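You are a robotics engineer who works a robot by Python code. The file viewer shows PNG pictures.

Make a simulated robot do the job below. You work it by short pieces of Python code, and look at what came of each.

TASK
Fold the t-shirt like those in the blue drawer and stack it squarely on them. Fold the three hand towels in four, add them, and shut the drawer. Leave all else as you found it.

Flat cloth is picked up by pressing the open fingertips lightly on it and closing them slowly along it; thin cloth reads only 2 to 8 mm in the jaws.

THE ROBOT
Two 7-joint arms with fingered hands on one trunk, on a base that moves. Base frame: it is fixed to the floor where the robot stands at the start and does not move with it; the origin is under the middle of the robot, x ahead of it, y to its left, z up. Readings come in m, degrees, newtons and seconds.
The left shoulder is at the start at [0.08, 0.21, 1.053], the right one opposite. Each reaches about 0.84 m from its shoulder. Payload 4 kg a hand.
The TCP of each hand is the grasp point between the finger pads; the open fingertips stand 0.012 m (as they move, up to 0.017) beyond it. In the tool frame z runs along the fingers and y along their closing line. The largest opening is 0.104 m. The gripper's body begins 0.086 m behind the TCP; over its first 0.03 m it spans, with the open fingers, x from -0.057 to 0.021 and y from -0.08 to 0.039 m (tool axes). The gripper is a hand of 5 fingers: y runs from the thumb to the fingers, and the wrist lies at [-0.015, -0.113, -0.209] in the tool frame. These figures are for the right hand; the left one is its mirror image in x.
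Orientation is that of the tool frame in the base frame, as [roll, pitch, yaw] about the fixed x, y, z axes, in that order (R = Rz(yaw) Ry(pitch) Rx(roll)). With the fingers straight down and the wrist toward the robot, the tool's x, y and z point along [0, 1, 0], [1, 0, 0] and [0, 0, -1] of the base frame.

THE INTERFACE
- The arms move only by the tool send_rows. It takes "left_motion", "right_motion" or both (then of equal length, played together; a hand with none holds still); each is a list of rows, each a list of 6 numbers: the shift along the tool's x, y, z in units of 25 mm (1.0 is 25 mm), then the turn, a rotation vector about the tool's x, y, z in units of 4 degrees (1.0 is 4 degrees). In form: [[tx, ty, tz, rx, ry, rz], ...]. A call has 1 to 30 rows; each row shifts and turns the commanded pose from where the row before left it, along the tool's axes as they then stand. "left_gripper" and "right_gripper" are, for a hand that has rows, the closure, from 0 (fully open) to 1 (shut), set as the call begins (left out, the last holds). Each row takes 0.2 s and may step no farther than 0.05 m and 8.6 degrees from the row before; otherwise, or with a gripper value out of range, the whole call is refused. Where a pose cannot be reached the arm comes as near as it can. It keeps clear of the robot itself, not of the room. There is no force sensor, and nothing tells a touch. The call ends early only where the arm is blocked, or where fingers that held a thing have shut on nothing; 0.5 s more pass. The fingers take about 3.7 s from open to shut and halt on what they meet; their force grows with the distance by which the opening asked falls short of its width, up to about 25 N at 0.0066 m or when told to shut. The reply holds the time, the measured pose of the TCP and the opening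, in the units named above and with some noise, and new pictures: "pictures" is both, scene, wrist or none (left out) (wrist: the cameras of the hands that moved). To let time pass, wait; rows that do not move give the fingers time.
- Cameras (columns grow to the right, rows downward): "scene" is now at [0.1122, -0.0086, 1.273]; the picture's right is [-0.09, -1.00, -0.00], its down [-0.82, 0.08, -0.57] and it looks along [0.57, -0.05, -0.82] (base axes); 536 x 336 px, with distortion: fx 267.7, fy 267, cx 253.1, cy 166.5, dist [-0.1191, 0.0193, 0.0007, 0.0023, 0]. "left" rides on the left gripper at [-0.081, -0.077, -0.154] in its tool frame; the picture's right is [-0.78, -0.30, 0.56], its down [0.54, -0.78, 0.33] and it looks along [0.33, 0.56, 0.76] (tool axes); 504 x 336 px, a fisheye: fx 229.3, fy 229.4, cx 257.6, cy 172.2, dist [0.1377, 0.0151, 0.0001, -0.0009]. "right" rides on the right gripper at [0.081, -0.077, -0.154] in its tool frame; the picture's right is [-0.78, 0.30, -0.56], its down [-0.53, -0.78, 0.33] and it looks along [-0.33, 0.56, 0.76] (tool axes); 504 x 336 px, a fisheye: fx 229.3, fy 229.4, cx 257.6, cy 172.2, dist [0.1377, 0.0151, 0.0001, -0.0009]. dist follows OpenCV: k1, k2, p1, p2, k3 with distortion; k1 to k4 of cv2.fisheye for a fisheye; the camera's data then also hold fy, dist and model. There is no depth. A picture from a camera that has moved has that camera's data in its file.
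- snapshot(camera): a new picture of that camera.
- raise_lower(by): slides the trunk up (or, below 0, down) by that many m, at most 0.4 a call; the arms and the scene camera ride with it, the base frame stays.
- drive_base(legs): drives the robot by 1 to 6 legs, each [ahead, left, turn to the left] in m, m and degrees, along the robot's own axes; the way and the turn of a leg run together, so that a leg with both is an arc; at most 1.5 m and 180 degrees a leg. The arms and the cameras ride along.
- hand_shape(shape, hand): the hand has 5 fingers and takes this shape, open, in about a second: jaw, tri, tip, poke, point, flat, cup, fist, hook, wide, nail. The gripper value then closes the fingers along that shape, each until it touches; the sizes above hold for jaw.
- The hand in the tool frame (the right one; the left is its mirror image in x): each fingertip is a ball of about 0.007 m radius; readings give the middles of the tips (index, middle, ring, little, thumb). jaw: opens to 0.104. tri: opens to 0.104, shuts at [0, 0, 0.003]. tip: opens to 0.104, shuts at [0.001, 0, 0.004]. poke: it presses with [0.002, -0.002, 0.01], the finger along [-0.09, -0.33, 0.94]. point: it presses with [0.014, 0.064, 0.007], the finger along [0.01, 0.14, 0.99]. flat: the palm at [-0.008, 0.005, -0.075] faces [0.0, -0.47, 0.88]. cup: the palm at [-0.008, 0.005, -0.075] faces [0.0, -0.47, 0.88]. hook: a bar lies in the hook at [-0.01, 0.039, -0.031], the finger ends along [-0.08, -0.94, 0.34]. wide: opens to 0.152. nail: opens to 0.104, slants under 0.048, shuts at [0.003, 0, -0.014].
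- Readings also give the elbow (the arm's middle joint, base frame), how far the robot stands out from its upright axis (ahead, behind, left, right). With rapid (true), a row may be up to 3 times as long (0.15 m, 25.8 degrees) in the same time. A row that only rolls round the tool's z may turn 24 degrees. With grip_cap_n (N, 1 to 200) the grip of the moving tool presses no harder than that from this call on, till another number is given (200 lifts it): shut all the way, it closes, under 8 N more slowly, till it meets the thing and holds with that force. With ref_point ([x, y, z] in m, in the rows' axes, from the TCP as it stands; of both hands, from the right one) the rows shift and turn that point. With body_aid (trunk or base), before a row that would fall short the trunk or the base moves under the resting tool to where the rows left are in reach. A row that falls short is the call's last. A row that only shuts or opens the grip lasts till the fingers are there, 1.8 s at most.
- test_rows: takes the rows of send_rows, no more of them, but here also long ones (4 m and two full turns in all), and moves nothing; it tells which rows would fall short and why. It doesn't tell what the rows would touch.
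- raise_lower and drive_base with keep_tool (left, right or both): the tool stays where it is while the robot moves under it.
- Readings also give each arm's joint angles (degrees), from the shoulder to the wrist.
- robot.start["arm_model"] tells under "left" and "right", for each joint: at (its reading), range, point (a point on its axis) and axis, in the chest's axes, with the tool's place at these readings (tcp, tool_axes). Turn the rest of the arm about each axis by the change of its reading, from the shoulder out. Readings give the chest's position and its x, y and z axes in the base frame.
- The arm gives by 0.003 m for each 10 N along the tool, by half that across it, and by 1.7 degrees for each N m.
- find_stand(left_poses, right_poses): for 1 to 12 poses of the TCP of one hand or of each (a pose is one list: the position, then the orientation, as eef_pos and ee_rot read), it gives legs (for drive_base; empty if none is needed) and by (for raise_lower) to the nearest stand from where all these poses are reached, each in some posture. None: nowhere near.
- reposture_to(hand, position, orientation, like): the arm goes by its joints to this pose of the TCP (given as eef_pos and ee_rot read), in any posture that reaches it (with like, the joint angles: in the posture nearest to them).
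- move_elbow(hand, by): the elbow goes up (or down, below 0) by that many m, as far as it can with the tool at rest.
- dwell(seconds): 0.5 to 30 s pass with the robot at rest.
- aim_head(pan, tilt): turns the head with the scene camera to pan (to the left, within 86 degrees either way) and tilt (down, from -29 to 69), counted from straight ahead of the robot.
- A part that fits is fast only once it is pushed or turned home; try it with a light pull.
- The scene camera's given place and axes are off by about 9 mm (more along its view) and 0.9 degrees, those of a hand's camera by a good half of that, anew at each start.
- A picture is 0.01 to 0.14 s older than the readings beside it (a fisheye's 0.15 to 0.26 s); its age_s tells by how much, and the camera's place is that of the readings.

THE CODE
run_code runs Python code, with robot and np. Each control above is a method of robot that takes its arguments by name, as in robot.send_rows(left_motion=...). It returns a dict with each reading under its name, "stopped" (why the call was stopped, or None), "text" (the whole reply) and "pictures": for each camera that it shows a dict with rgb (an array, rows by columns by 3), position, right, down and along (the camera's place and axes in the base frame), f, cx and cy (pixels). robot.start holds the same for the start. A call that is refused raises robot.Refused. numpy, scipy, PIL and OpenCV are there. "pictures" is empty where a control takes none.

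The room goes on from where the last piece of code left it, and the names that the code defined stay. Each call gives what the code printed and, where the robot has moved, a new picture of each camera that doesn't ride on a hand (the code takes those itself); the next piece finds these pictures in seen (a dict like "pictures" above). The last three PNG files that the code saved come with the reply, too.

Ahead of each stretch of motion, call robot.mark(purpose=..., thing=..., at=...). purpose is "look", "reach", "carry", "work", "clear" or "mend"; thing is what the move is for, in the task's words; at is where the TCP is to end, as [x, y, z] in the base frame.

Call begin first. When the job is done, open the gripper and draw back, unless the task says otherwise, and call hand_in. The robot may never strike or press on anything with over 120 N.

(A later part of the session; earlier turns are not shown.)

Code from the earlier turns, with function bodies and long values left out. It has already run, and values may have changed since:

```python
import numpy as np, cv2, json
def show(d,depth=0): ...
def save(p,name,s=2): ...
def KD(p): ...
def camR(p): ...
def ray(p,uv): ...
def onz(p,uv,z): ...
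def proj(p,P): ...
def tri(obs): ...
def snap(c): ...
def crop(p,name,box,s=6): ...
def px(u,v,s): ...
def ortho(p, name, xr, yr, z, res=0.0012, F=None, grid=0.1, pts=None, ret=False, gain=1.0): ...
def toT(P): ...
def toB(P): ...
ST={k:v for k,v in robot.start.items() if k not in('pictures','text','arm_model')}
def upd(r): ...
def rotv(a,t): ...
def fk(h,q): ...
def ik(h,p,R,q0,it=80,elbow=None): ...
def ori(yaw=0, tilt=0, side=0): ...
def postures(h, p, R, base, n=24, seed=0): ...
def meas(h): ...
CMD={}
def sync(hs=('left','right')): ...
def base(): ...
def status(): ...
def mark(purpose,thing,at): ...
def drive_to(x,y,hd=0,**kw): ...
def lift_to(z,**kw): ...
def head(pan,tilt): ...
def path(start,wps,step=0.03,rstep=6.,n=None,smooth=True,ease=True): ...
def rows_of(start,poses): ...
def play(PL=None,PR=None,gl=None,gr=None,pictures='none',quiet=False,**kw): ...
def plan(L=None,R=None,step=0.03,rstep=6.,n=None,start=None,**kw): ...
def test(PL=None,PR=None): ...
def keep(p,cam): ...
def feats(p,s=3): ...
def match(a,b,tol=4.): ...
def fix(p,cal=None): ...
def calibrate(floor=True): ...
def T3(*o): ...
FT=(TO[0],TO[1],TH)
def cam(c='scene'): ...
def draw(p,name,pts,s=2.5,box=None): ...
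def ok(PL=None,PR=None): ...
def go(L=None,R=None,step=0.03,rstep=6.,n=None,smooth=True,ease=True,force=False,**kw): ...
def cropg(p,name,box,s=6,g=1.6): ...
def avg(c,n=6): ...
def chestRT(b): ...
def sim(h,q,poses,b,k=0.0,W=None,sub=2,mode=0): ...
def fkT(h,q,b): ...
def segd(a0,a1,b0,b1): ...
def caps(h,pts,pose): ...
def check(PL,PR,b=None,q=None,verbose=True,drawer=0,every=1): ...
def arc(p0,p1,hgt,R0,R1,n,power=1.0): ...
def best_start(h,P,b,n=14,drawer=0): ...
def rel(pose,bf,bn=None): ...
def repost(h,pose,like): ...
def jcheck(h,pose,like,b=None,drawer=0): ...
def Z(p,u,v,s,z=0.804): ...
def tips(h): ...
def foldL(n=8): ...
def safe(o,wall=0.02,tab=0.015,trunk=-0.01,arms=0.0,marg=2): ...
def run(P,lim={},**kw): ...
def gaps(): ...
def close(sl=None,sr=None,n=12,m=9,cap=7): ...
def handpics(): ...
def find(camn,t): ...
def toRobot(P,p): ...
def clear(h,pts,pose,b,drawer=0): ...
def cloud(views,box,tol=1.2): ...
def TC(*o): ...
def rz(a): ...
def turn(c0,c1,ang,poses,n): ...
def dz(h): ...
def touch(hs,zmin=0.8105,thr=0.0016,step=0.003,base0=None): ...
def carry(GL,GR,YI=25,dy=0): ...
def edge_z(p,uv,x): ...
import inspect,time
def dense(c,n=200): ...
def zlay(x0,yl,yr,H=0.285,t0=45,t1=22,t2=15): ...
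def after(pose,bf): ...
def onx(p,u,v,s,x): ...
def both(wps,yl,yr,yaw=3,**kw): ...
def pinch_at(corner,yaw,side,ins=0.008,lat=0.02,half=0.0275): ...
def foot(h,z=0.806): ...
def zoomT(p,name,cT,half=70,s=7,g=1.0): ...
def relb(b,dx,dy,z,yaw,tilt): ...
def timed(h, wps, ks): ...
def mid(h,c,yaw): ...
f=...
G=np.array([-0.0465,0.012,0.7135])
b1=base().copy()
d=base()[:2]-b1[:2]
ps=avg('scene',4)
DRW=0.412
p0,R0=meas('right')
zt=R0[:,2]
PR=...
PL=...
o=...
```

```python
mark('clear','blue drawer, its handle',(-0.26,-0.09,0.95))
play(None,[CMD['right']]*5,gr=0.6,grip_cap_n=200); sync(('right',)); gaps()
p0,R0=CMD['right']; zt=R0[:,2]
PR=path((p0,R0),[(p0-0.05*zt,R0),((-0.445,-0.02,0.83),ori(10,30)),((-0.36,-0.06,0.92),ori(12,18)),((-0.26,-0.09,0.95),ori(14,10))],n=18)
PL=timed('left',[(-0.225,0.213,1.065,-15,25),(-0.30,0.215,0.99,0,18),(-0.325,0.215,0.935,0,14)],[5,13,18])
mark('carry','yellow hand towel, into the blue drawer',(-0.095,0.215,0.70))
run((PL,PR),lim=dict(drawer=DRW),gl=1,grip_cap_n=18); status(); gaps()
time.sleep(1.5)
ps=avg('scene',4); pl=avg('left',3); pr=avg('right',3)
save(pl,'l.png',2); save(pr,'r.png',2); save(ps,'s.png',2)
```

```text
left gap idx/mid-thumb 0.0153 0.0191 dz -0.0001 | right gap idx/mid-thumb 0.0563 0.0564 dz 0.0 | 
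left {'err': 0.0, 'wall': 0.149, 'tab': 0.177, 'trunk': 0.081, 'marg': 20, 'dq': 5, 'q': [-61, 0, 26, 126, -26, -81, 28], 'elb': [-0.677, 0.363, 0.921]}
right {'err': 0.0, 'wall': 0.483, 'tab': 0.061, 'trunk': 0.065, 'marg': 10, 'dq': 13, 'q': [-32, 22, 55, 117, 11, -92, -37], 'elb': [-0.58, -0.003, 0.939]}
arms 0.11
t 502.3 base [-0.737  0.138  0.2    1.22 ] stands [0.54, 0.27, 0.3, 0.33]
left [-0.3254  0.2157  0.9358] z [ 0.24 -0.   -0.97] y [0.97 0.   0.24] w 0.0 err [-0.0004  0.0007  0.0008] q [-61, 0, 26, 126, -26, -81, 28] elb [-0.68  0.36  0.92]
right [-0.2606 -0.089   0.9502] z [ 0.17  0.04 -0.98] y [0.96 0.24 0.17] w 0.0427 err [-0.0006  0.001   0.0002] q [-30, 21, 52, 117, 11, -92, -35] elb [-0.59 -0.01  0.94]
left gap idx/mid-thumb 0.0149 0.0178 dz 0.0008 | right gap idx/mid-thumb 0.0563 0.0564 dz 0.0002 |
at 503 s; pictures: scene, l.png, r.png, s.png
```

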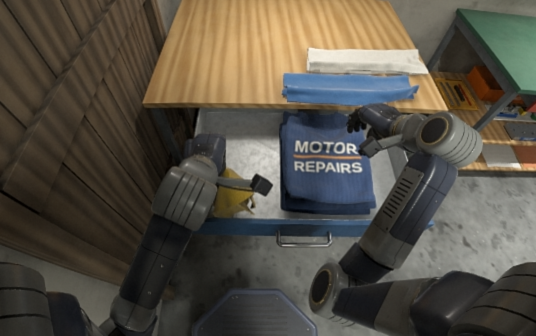

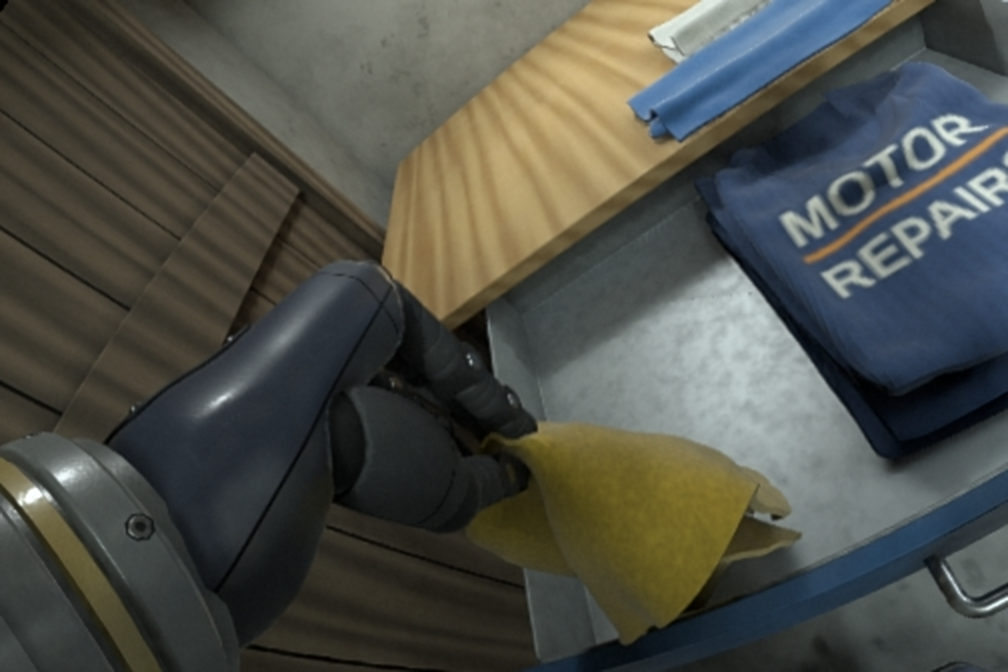

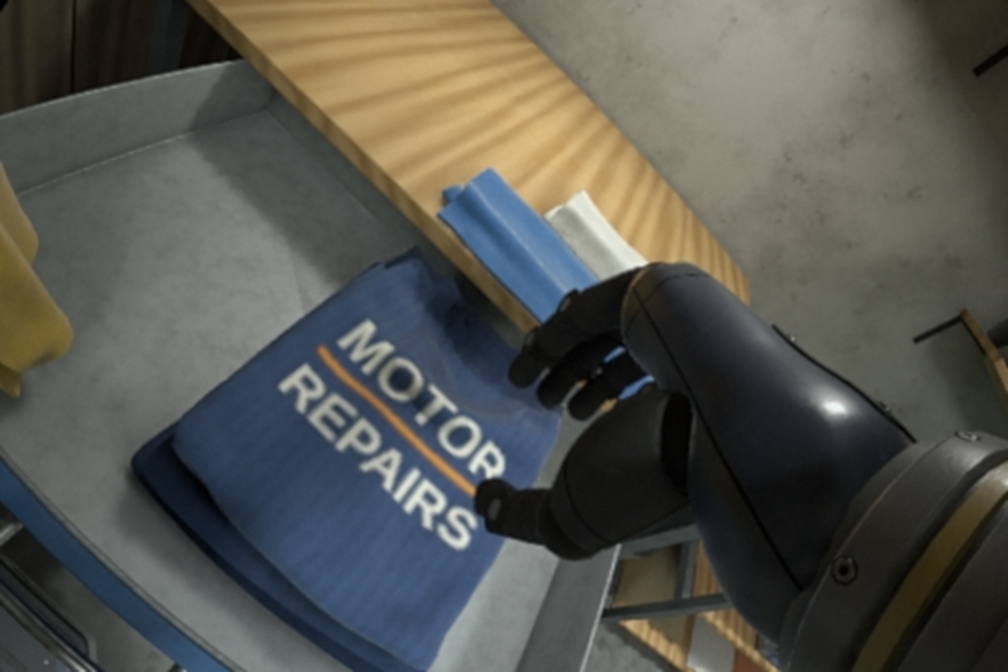

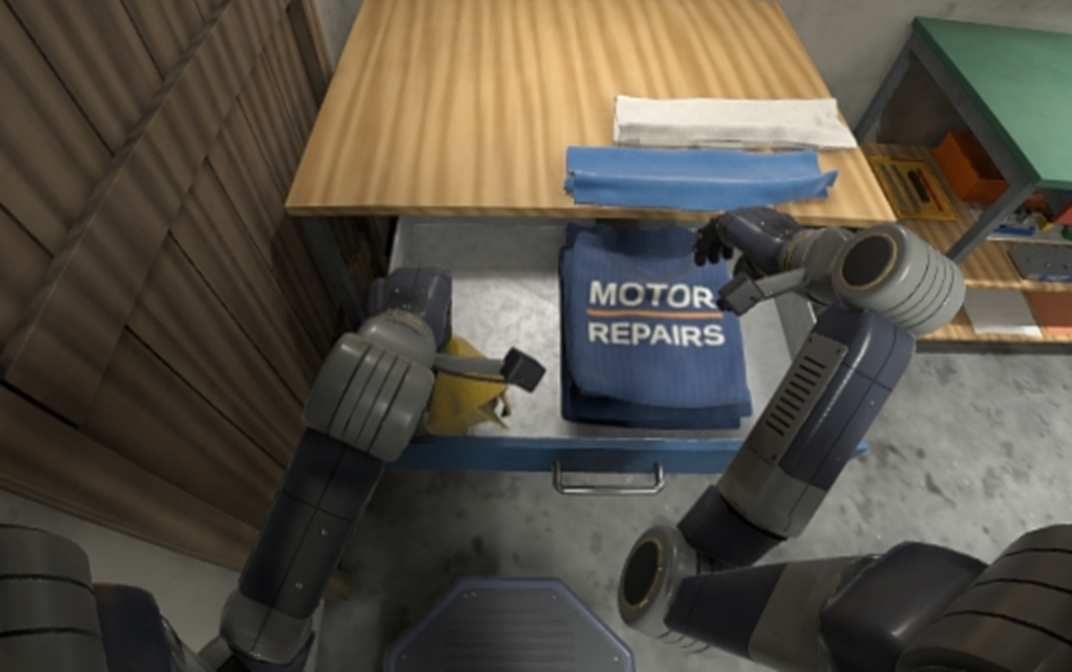

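```python
PL=timed('left',[(-0.327,0.215,0.912,0,13),(-0.308,0.215,0.891,0,11),(-0.232,0.215,0.853,0,6),(-0.148,0.215,0.775,0,2),(-0.095,0.215,0.705,0,0)],[2,4,9,15,21])
run((PL,None),lim=dict(drawer=DRW)); status(); gaps()
ps=avg('scene',4); pl=avg('left',3); pr=avg('right',3)
save(pl,'l.png',2); save(pr,'r.png',2); save(ps,'s.png',2)
```

```text
left {'err': 0.0, 'wall': 0.135, 'tab': 0.07, 'trunk': 0.09, 'marg': 22, 'dq': 6, 'q': [-26, 41, 32, 36, -29, -37, 11], 'elb': [-0.5, 0.259, 0.983]}
right {'err': 0.0, 'wall': 0.521, 'tab': 0.181, 'trunk': 0.144, 'marg': 23, 'dq': 0, 'q': [-30, 21, 52, 117, 11, -92, -35], 'elb': [-0.584, -0.009, 0.936]}
arms 0.132
t 508.0 base [-0.737  0.138  0.2    1.221] stands [0.69, 0.27, 0.3, 0.33]
left [-0.0946  0.2144  0.7072] z [-0. -0. -1.] y [ 1. -0. -0.] w 0.0 err [ 0.0004 -0.0006  0.0022] q [-27, 41, 35, 37, -29, -37, 10] elb [-0.5   0.25  0.98]
right [-0.2609 -0.0893  0.9504] z [ 0.17  0.04 -0.98] y [0.96 0.24 0.18] w 0.0427 err [-0.0009  0.0007  0.0004] q [-30, 21, 52, 118, 11, -92, -35] elb [-0.59 -0.01  0.94]
left gap idx/mid-thumb 0.0156 0.0185 dz 0.0022 | right gap idx/mid-thumb 0.0563 0.0564 dz 0.0004 |
at 508 s; pictures: scene, l.png, r.png, s.png
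```

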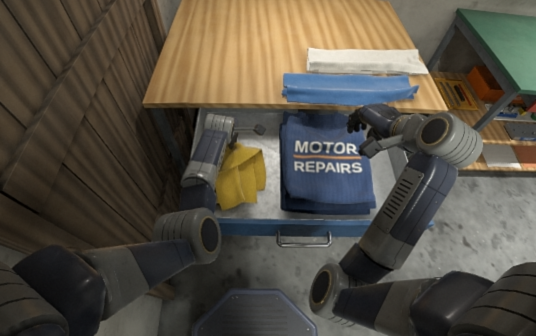

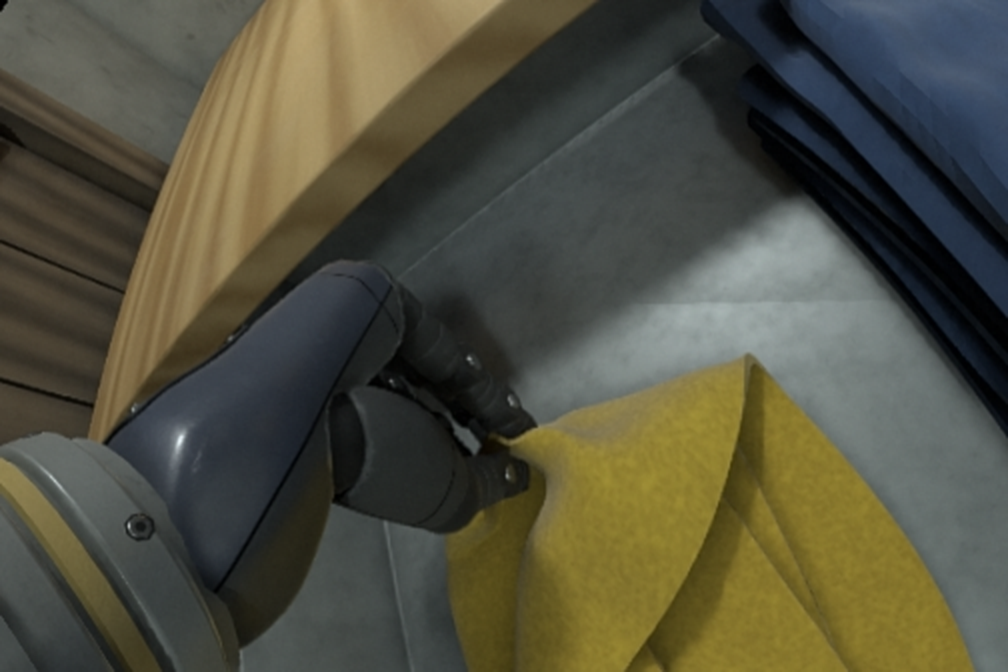

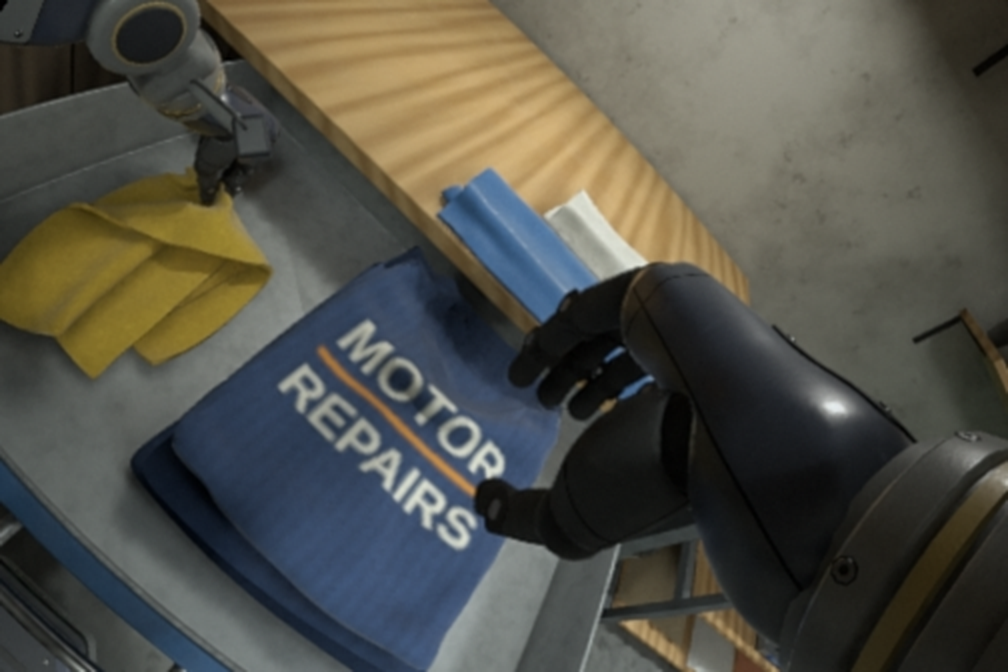

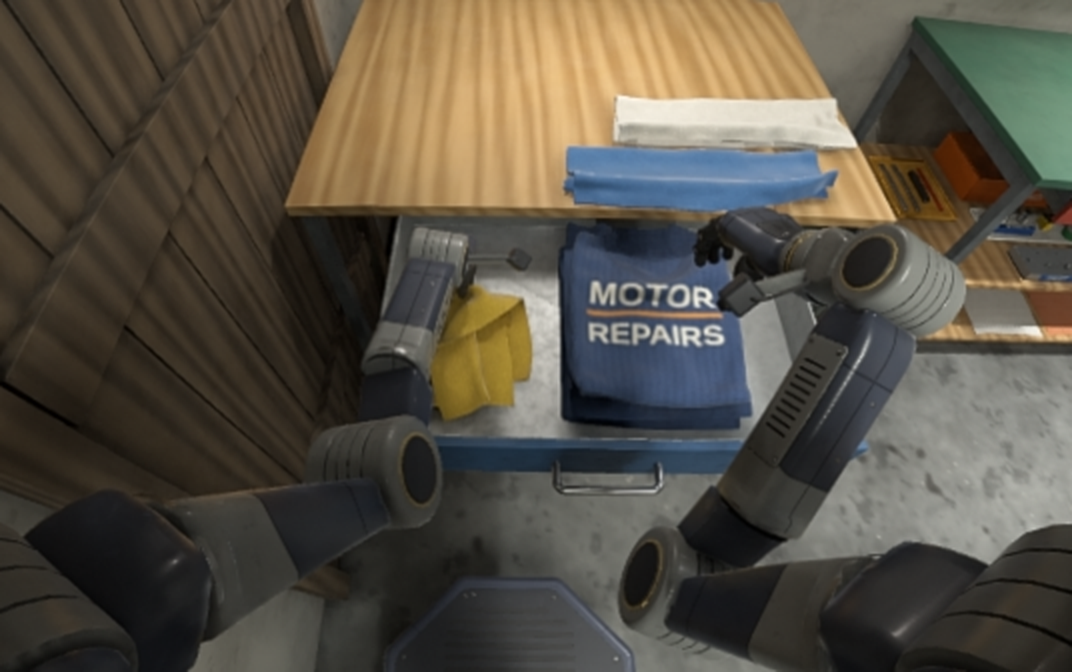

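```python
ps=avg('scene',10); pr=avg('right',8)
cropg(pr,'r.png',(0,65,150,200),7,1.4)
ortho(ps,'o1.png',(-0.38,-0.02),(0.04,0.36),0.682,F=FT,res=0.0004,grid=0.05,gain=1.3)
ortho(pr,'o2.png',(-0.38,-0.02),(0.04,0.36),0.682,F=FT,res=0.0004,grid=0.05,gain=1.4)
```

```text
at 508 s; pictures: r.png, o1.png, o2.png
```

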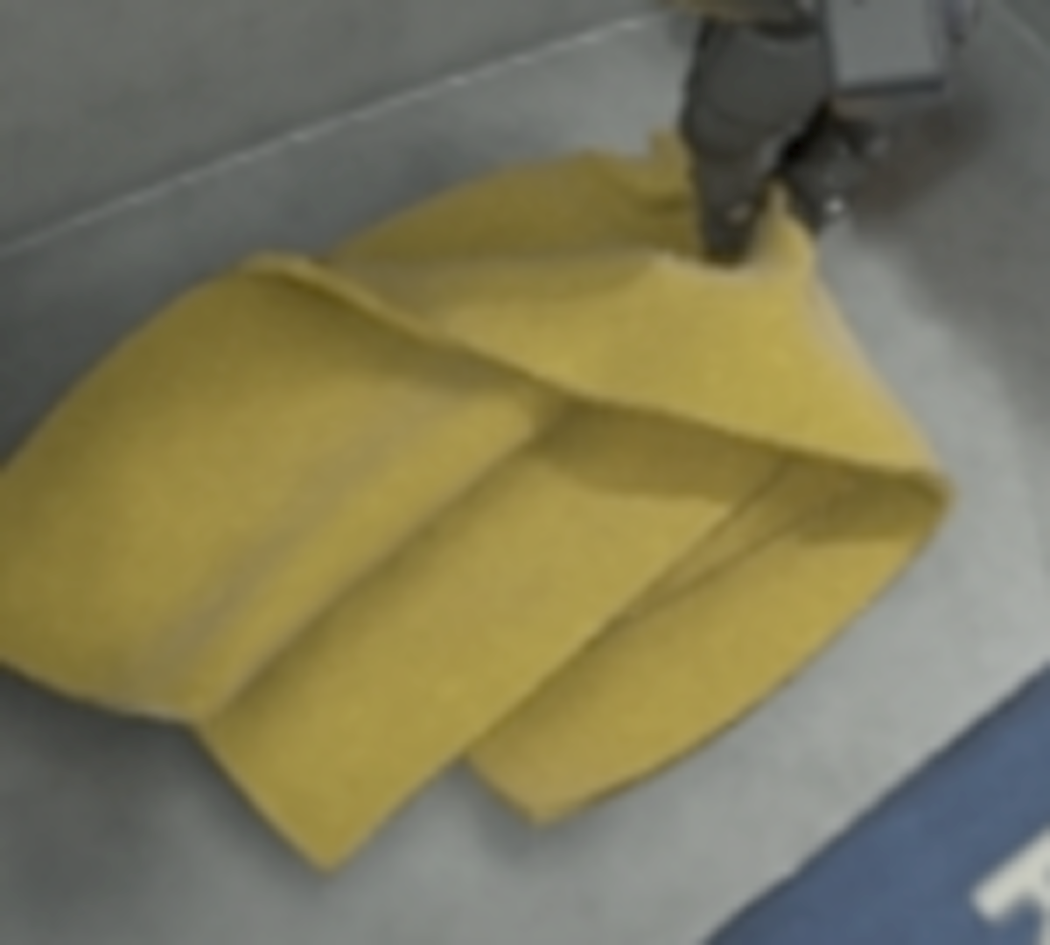

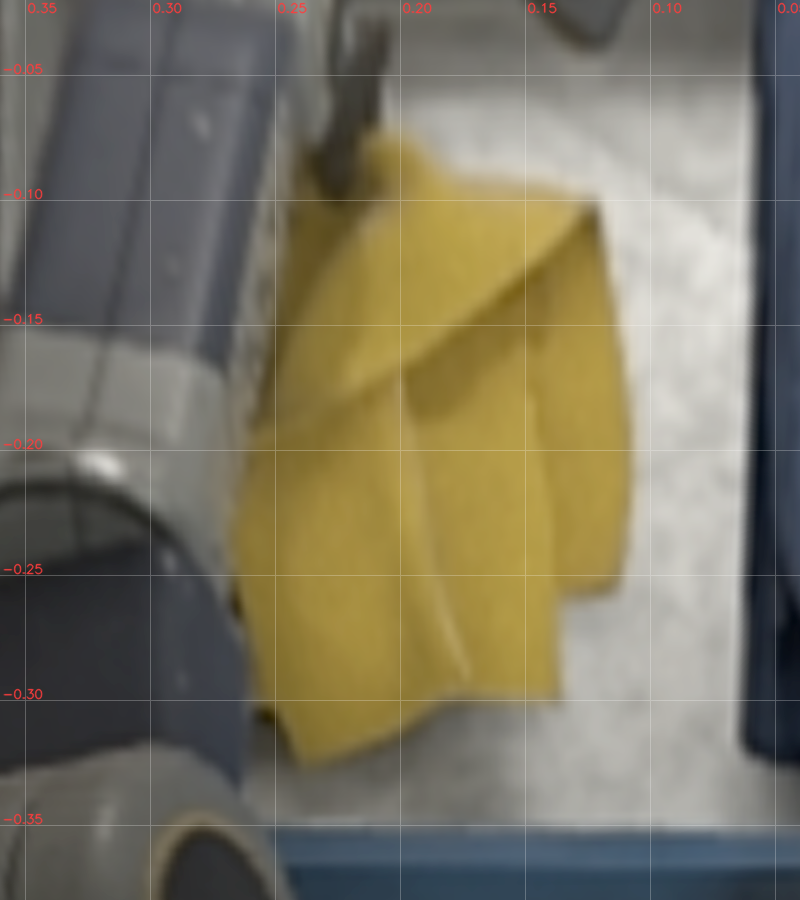

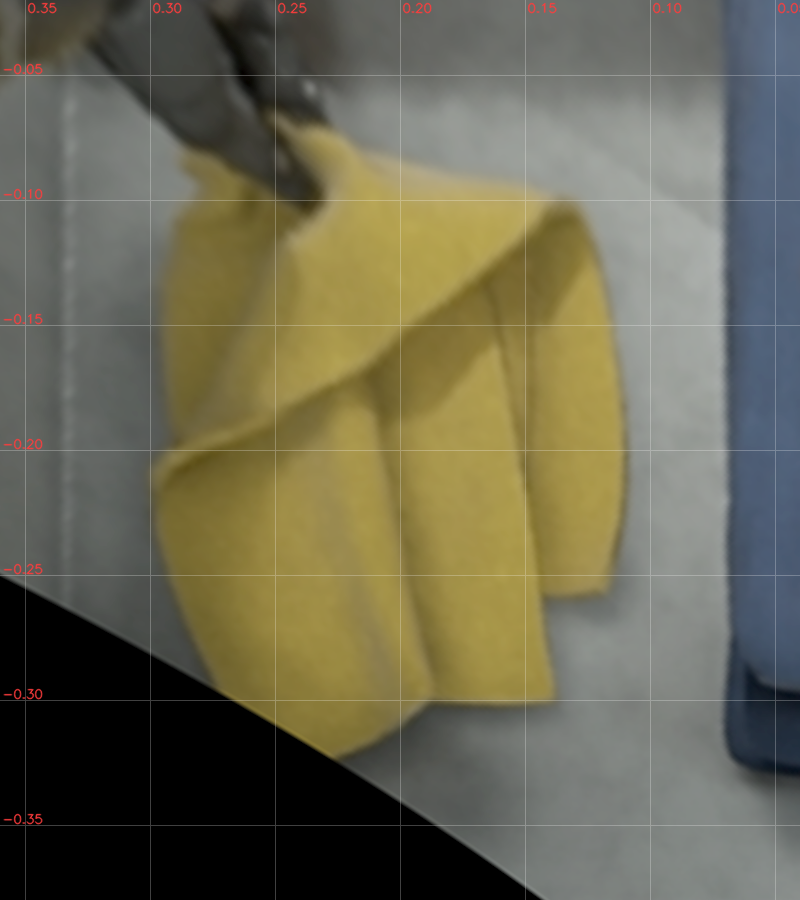

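```python
mark('mend','yellow hand towel, lifting it out to refold',(-0.17,0.23,1.14))
PL=timed('left',[(-0.15,0.215,0.79,0,3),(-0.21,0.218,0.93,0,12),(-0.17,0.23,1.14,0,35)],[4,10,19])
run((PL,None),lim=dict(drawer=DRW)); status(); gaps()
time.sleep(2.5)
ps=avg('scene',6); pl=avg('left',3); pr=avg('right',3)
save(pl,'l.png',2); save(pr,'r.png',2); save(ps,'s.png',2)
```

```text
left {'err': 0.0, 'wall': 0.163, 'tab': 0.086, 'trunk': 0.119, 'marg': 32, 'dq': 10, 'q': [-43, 42, 26, 113, -27, -75, -4], 'elb': [-0.529, 0.217, 0.985]}
right {'err': 0.0, 'wall': 0.521, 'tab': 0.182, 'trunk': 0.144, 'marg': 23, 'dq': 0, 'q': [-30, 21, 52, 118, 11, -92, -35], 'elb': [-0.585, -0.009, 0.936]}
arms 0.122
t 512.7 base [-0.737  0.138  0.2    1.22 ] stands [0.59, 0.27, 0.3, 0.33]
left [-0.1706  0.2307  1.1405] z [ 0.57 -0.   -0.82] y [0.82 0.   0.57] w 0.0 err [-0.0006  0.0007  0.0005] q [-44, 42, 28, 114, -26, -76, -5] elb [-0.53  0.21  0.99]
right [-0.2606 -0.0894  0.9502] z [ 0.17  0.04 -0.98] y [0.96 0.24 0.17] w 0.0427 err [-0.0006  0.0006  0.0002] q [-30, 21, 52, 117, 11, -92, -35] elb [-0.59 -0.01  0.94]
left gap idx/mid-thumb 0.0145 0.0193 dz 0.0005 | right gap idx/mid-thumb 0.0563 0.0564 dz 0.0002 |
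at 517 s; pictures: scene, l.png, r.png, s.png
```

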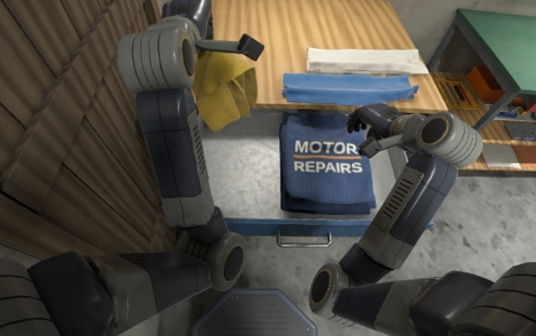

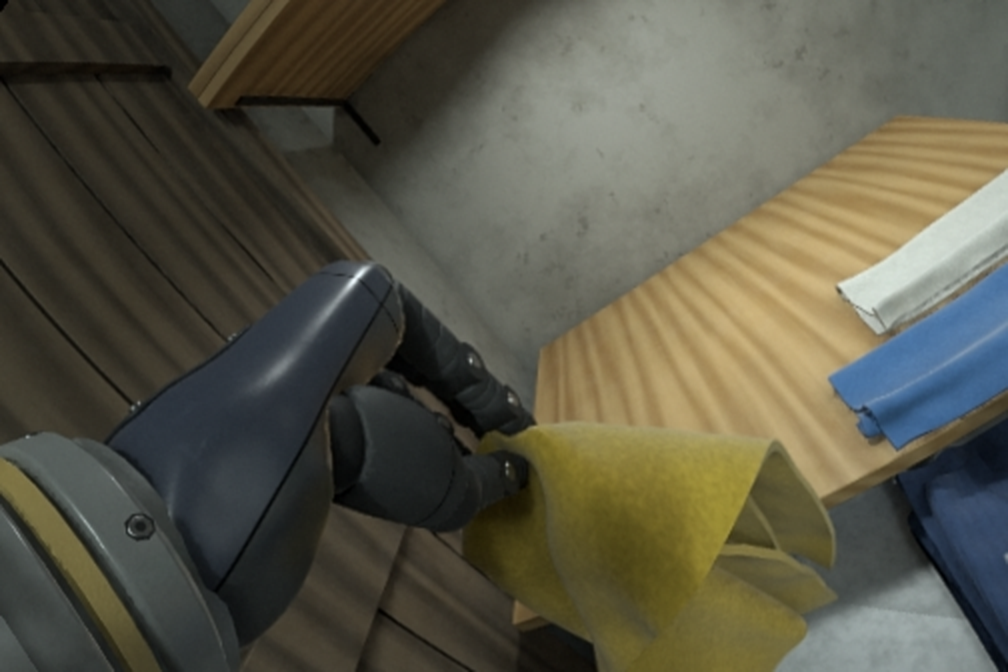

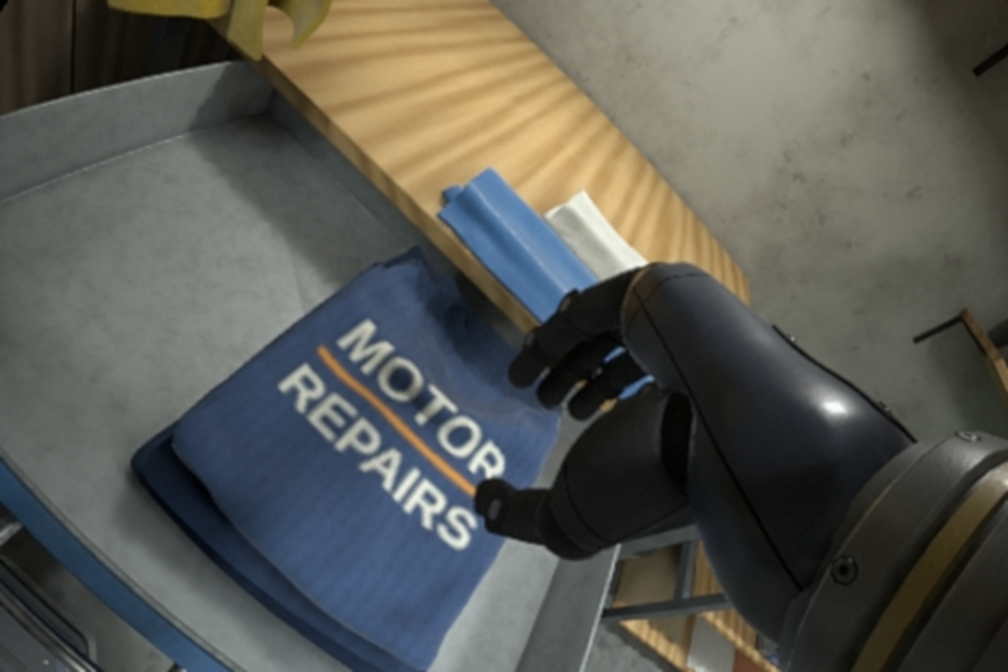

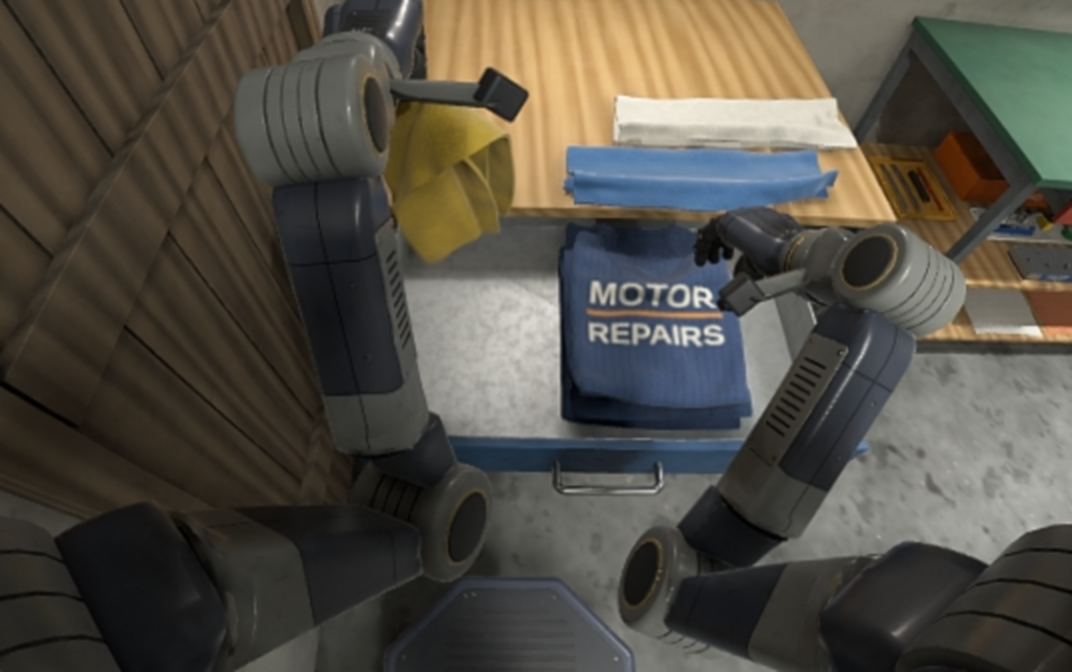

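```python
ps=avg('scene',12); pl=avg('left',8); pr=avg('right',8)
cropg(ps,'c.png',(185,40,275,140),10,1.4); cropg(pl,'l.png',(230,200,430,336),5,1.3); cropg(pr,'r.png',(40,0,190,50),7,1.5)
```

```text
at 517 s; pictures: c.png, l.png, r.png
```

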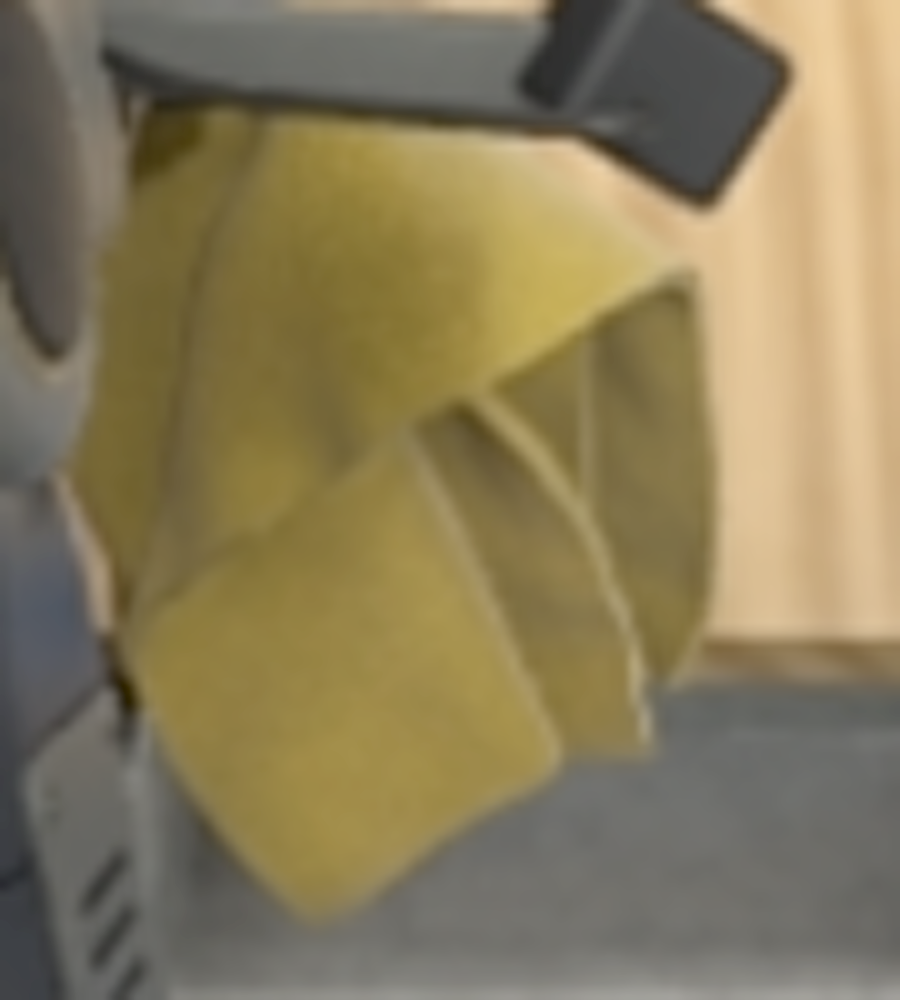

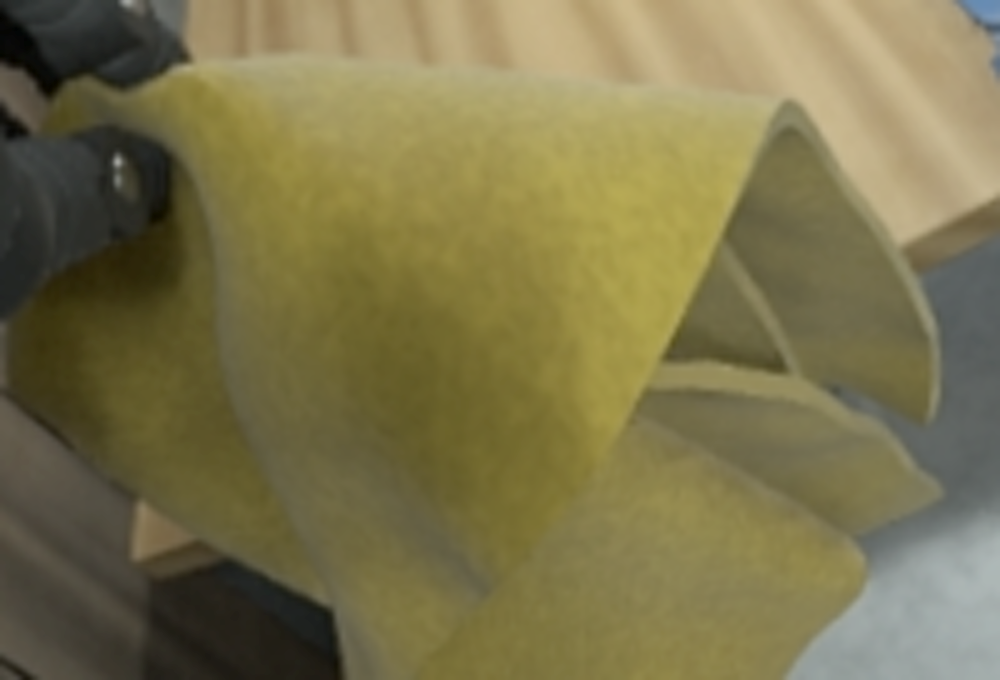

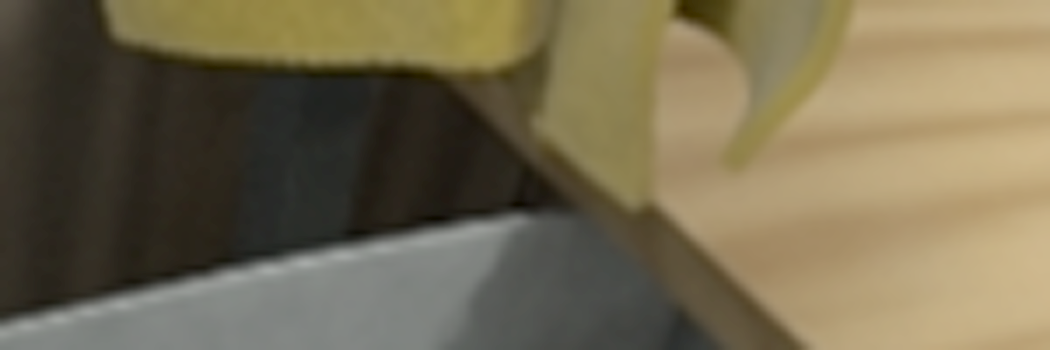

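```python
print('A',T3((ps,216.5,132.5,1),(pr,55.7,5.4,1)))
print('E',T3((ps,240.8,116.5,1),(pl,403,314,1),(pr,116.4,8.6,1)))
print('B',T3((ps,250.2,115.2,1),(pl,418.4,298.4,1),(pr,131.9,30.3,1)))
print('C',T3((ps,252.2,108.8,1),(pl,415.6,284.4,1),(pr,145,24.3,1)))
print('apex',T3((ps,253.8,67.5,1),(pl,388,220,1)))
def curve3(pa,ca,pb,cb,z0,z1):
    cb=dense(cb); out=[]
    for u,v in ca:
        zs=np.arange(z0,z1,0.002); d=[np.min(np.linalg.norm(cb-np.array(proj(pb,toB(Z(pa,u,v,1,z)))).reshape(-1),axis=1)) for z in zs]
        i=int(np.argmin(d)); out.append(Z(pa,u,v,1,zs[i])); print('  ',out[-1].round(3),round(d[i],1))
    return out
print('C edge'); curve3(ps,np.array([(705,380),(716,500),(708,620)])/10+[185,40],pl,np.array([(790,100),(850,180),(905,260),(935,340),(928,422)])/5+[230,200],0.88,1.12)
print('B edge'); curve3(ps,np.array([(490,400),(580,520),(630,650)])/10+[185,40],pl,np.array([(650,375),(740,370),(810,385),(880,425),(942,492)])/5+[230,200],0.88,1.12);
```

```text
A (array([-0.215 ,  0.2369,  0.9122]), [[0.0, -0.1], [-0.1, 0.1]])
E (array([-0.1846,  0.1755,  0.941 ]), [[0.5, -1.1], [-0.1, -2.2], [-4.4, 1.2]])
B (array([-0.1684,  0.1537,  0.9253]), [[0.2, -0.3], [-0.2, -0.4], [-1.0, 0.3]])
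C (array([-0.1559,  0.1488,  0.9357]), [[0.2, -0.4], [-0.0, -0.6], [-1.3, 0.4]])
apex (array([-0.1856,  0.144 ,  1.0848]), [[0.4, -0.1], [-0.9, 0.8]])
C edge
   [-0.222  0.141  1.088] 0.1
   [-0.181  0.139  1.02 ] 0.1
   [-0.156  0.14   0.958] 0.2
B edge
   [-0.206  0.184  1.07 ] 4.2
   [-0.181  0.169  1.014] 0.2
   [-0.162  0.159  0.954] 0.2
at 517 s; pictures: none, as the robot has not moved
```

```python
mark('mend','yellow hand towel, back onto the table',(0.285,0.235,0.835))
drive_to(-0.45,0.135,0); status()
PL=timed('left',[(0.065,0.315,1.05,0,28),(0.08,0.303,1.024,0,24),(0.15,0.262,0.988,0,18),(0.232,0.24,0.91,0,12),(0.285,0.235,0.835,0,8)],[8,10,15,21,27])
run((PL,None),lim=dict(drawer=DRW)); status(); gaps()
ps=avg('scene',8); pl=avg('left',3); pr=avg('right',6)
save(pr,'r.png',2); save(ps,'s.png',2)
ortho(ps,'o1.png',(-0.02,0.34),(0.08,0.42),0.812,F=FT,res=0.0004,grid=0.05,gain=1.2)
```

```text
t 519.8 base [-0.459  0.133  0.3    1.22 ] stands [0.59, 0.27, 0.3, 0.33]
left [0.1116 0.2294 1.14  ] z [ 0.57 -0.   -0.82] y [0.82 0.   0.57] w 0.0 err [0. 0. 0.] q [-44, 42, 28, 114, -26, -76, -5] elb [-0.25  0.21  0.99]
right [ 0.0223 -0.091   0.9507] z [ 0.17  0.04 -0.98] y [0.96 0.24 0.17] w 0.0427 err [0. 0. 0.] q [-30, 21, 52, 118, 11, -92, -35] elb [-0.3  -0.01  0.94]
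left {'err': 0.0, 'wall': 0.168, 'tab': 0.069, 'trunk': 0.12, 'marg': 23, 'dq': 6, 'q': [-19, 57, 33, 30, -31, -38, 5], 'elb': [-0.157, 0.256, 1.044]}
right {'err': 0.0, 'wall': 0.526, 'tab': 0.129, 'trunk': 0.144, 'marg': 23, 'dq': 0, 'q': [-30, 21, 52, 118, 11, -92, -35], 'elb': [-0.306, -0.014, 0.936]}
arms 0.126
t 525.9 base [-0.459  0.133  0.3    1.22 ] stands [0.78, 0.27, 0.29, 0.33]
left [0.2854 0.2344 0.8358] z [ 0.14  0.   -0.99] y [ 0.99 -0.    0.14] w 0.0 err [ 0.0004 -0.0006  0.0008] q [-20, 56, 32, 34, -29, -40, 4] elb [-0.16  0.25  1.04]
right [ 0.0223 -0.0909  0.9507] z [ 0.17  0.04 -0.98] y [0.96 0.24 0.17] w 0.0427 err [0.     0.0001 0.    ] q [-30, 21, 52, 118, 11, -92, -35] elb [-0.3  -0.01  0.94]
left gap idx/mid-thumb 0.0146 0.0178 dz 0.0008 | right gap idx/mid-thumb 0.0563 0.0564 dz 0.0 |
at 526 s; pictures: scene, r.png, s.png, o1.png
```

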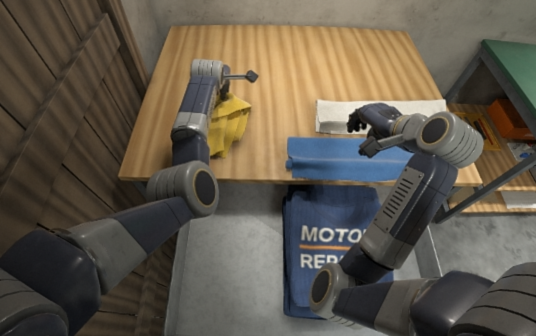

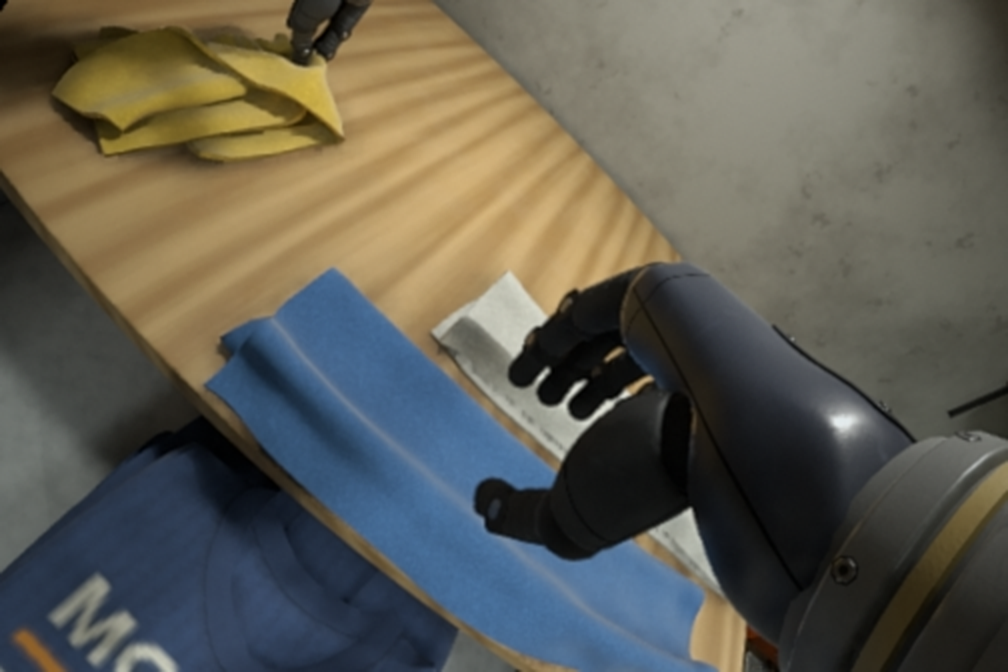

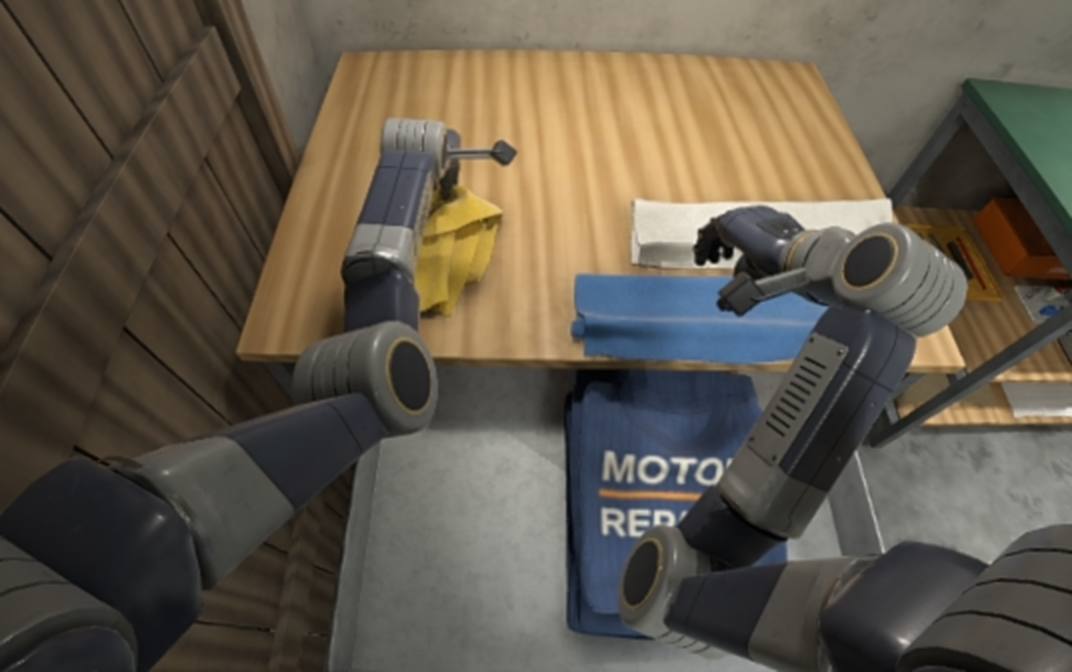

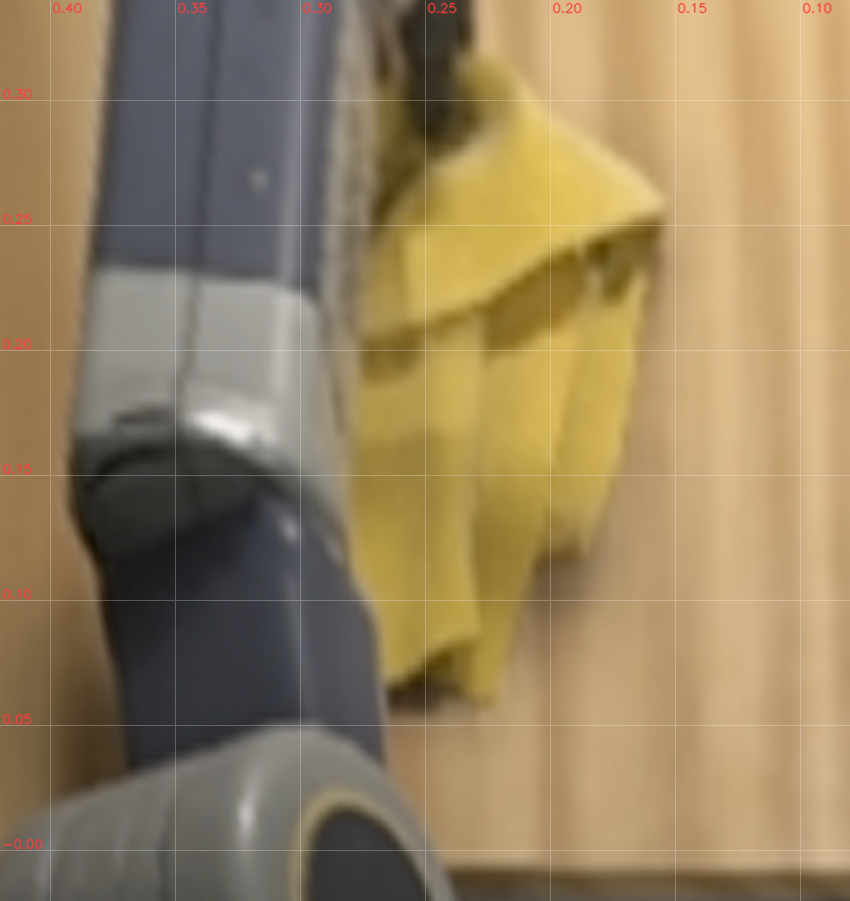

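```python
mark('mend','yellow hand towel, its top corner',(0.03,0.31,0.90))
PL=timed('left',[(0.285,0.235,0.838,0,8),(0.28,0.237,0.875,0,8),(0.19,0.28,0.93,-8,14),(0.03,0.33,0.915,-20,22)],[5,8,13,21])
run((PL,None),lim=dict(drawer=DRW),gl=0.55,grip_cap_n=200); status()
ps=avg('scene',8); pl=avg('left',6); pr=avg('right',8)
save(pl,'l.png',2); cropg(pr,'r.png',(15,0,190,100),6,1.2); cropg(ps,'c.png',(170,80,280,180),8,1.2)
```

```text
left {'err': 0.0, 'wall': 0.113, 'tab': 0.07, 'trunk': 0.143, 'marg': 28, 'dq': 10, 'q': [-27, 3, 42, 113, 32, -66, -36], 'elb': [-0.389, 0.332, 0.92]}
right {'err': 0.0, 'wall': 0.526, 'tab': 0.129, 'trunk': 0.144, 'marg': 23, 'dq': 0, 'q': [-30, 21, 52, 118, 11, -92, -35], 'elb': [-0.306, -0.014, 0.936]}
arms 0.167
t 531.7 base [-0.459  0.133  0.3    1.22 ] stands [0.54, 0.27, 0.33, 0.33]
left [0.0309 0.3296 0.9156] z [ 0.35 -0.13 -0.93] y [ 0.87 -0.32  0.37] w 0.047 err [ 0.0009 -0.0004  0.0006] q [-29, 2, 44, 114, 32, -66, -35] elb [-0.39  0.34  0.92]
right [ 0.0227 -0.0906  0.9504] z [ 0.17  0.04 -0.98] y [0.96 0.24 0.17] w 0.0427 err [ 0.0004  0.0004 -0.0003] q [-30, 21, 52, 117, 11, -92, -35] elb [-0.3  -0.01  0.94]
at 532 s; pictures: scene, l.png, r.png, c.png
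```

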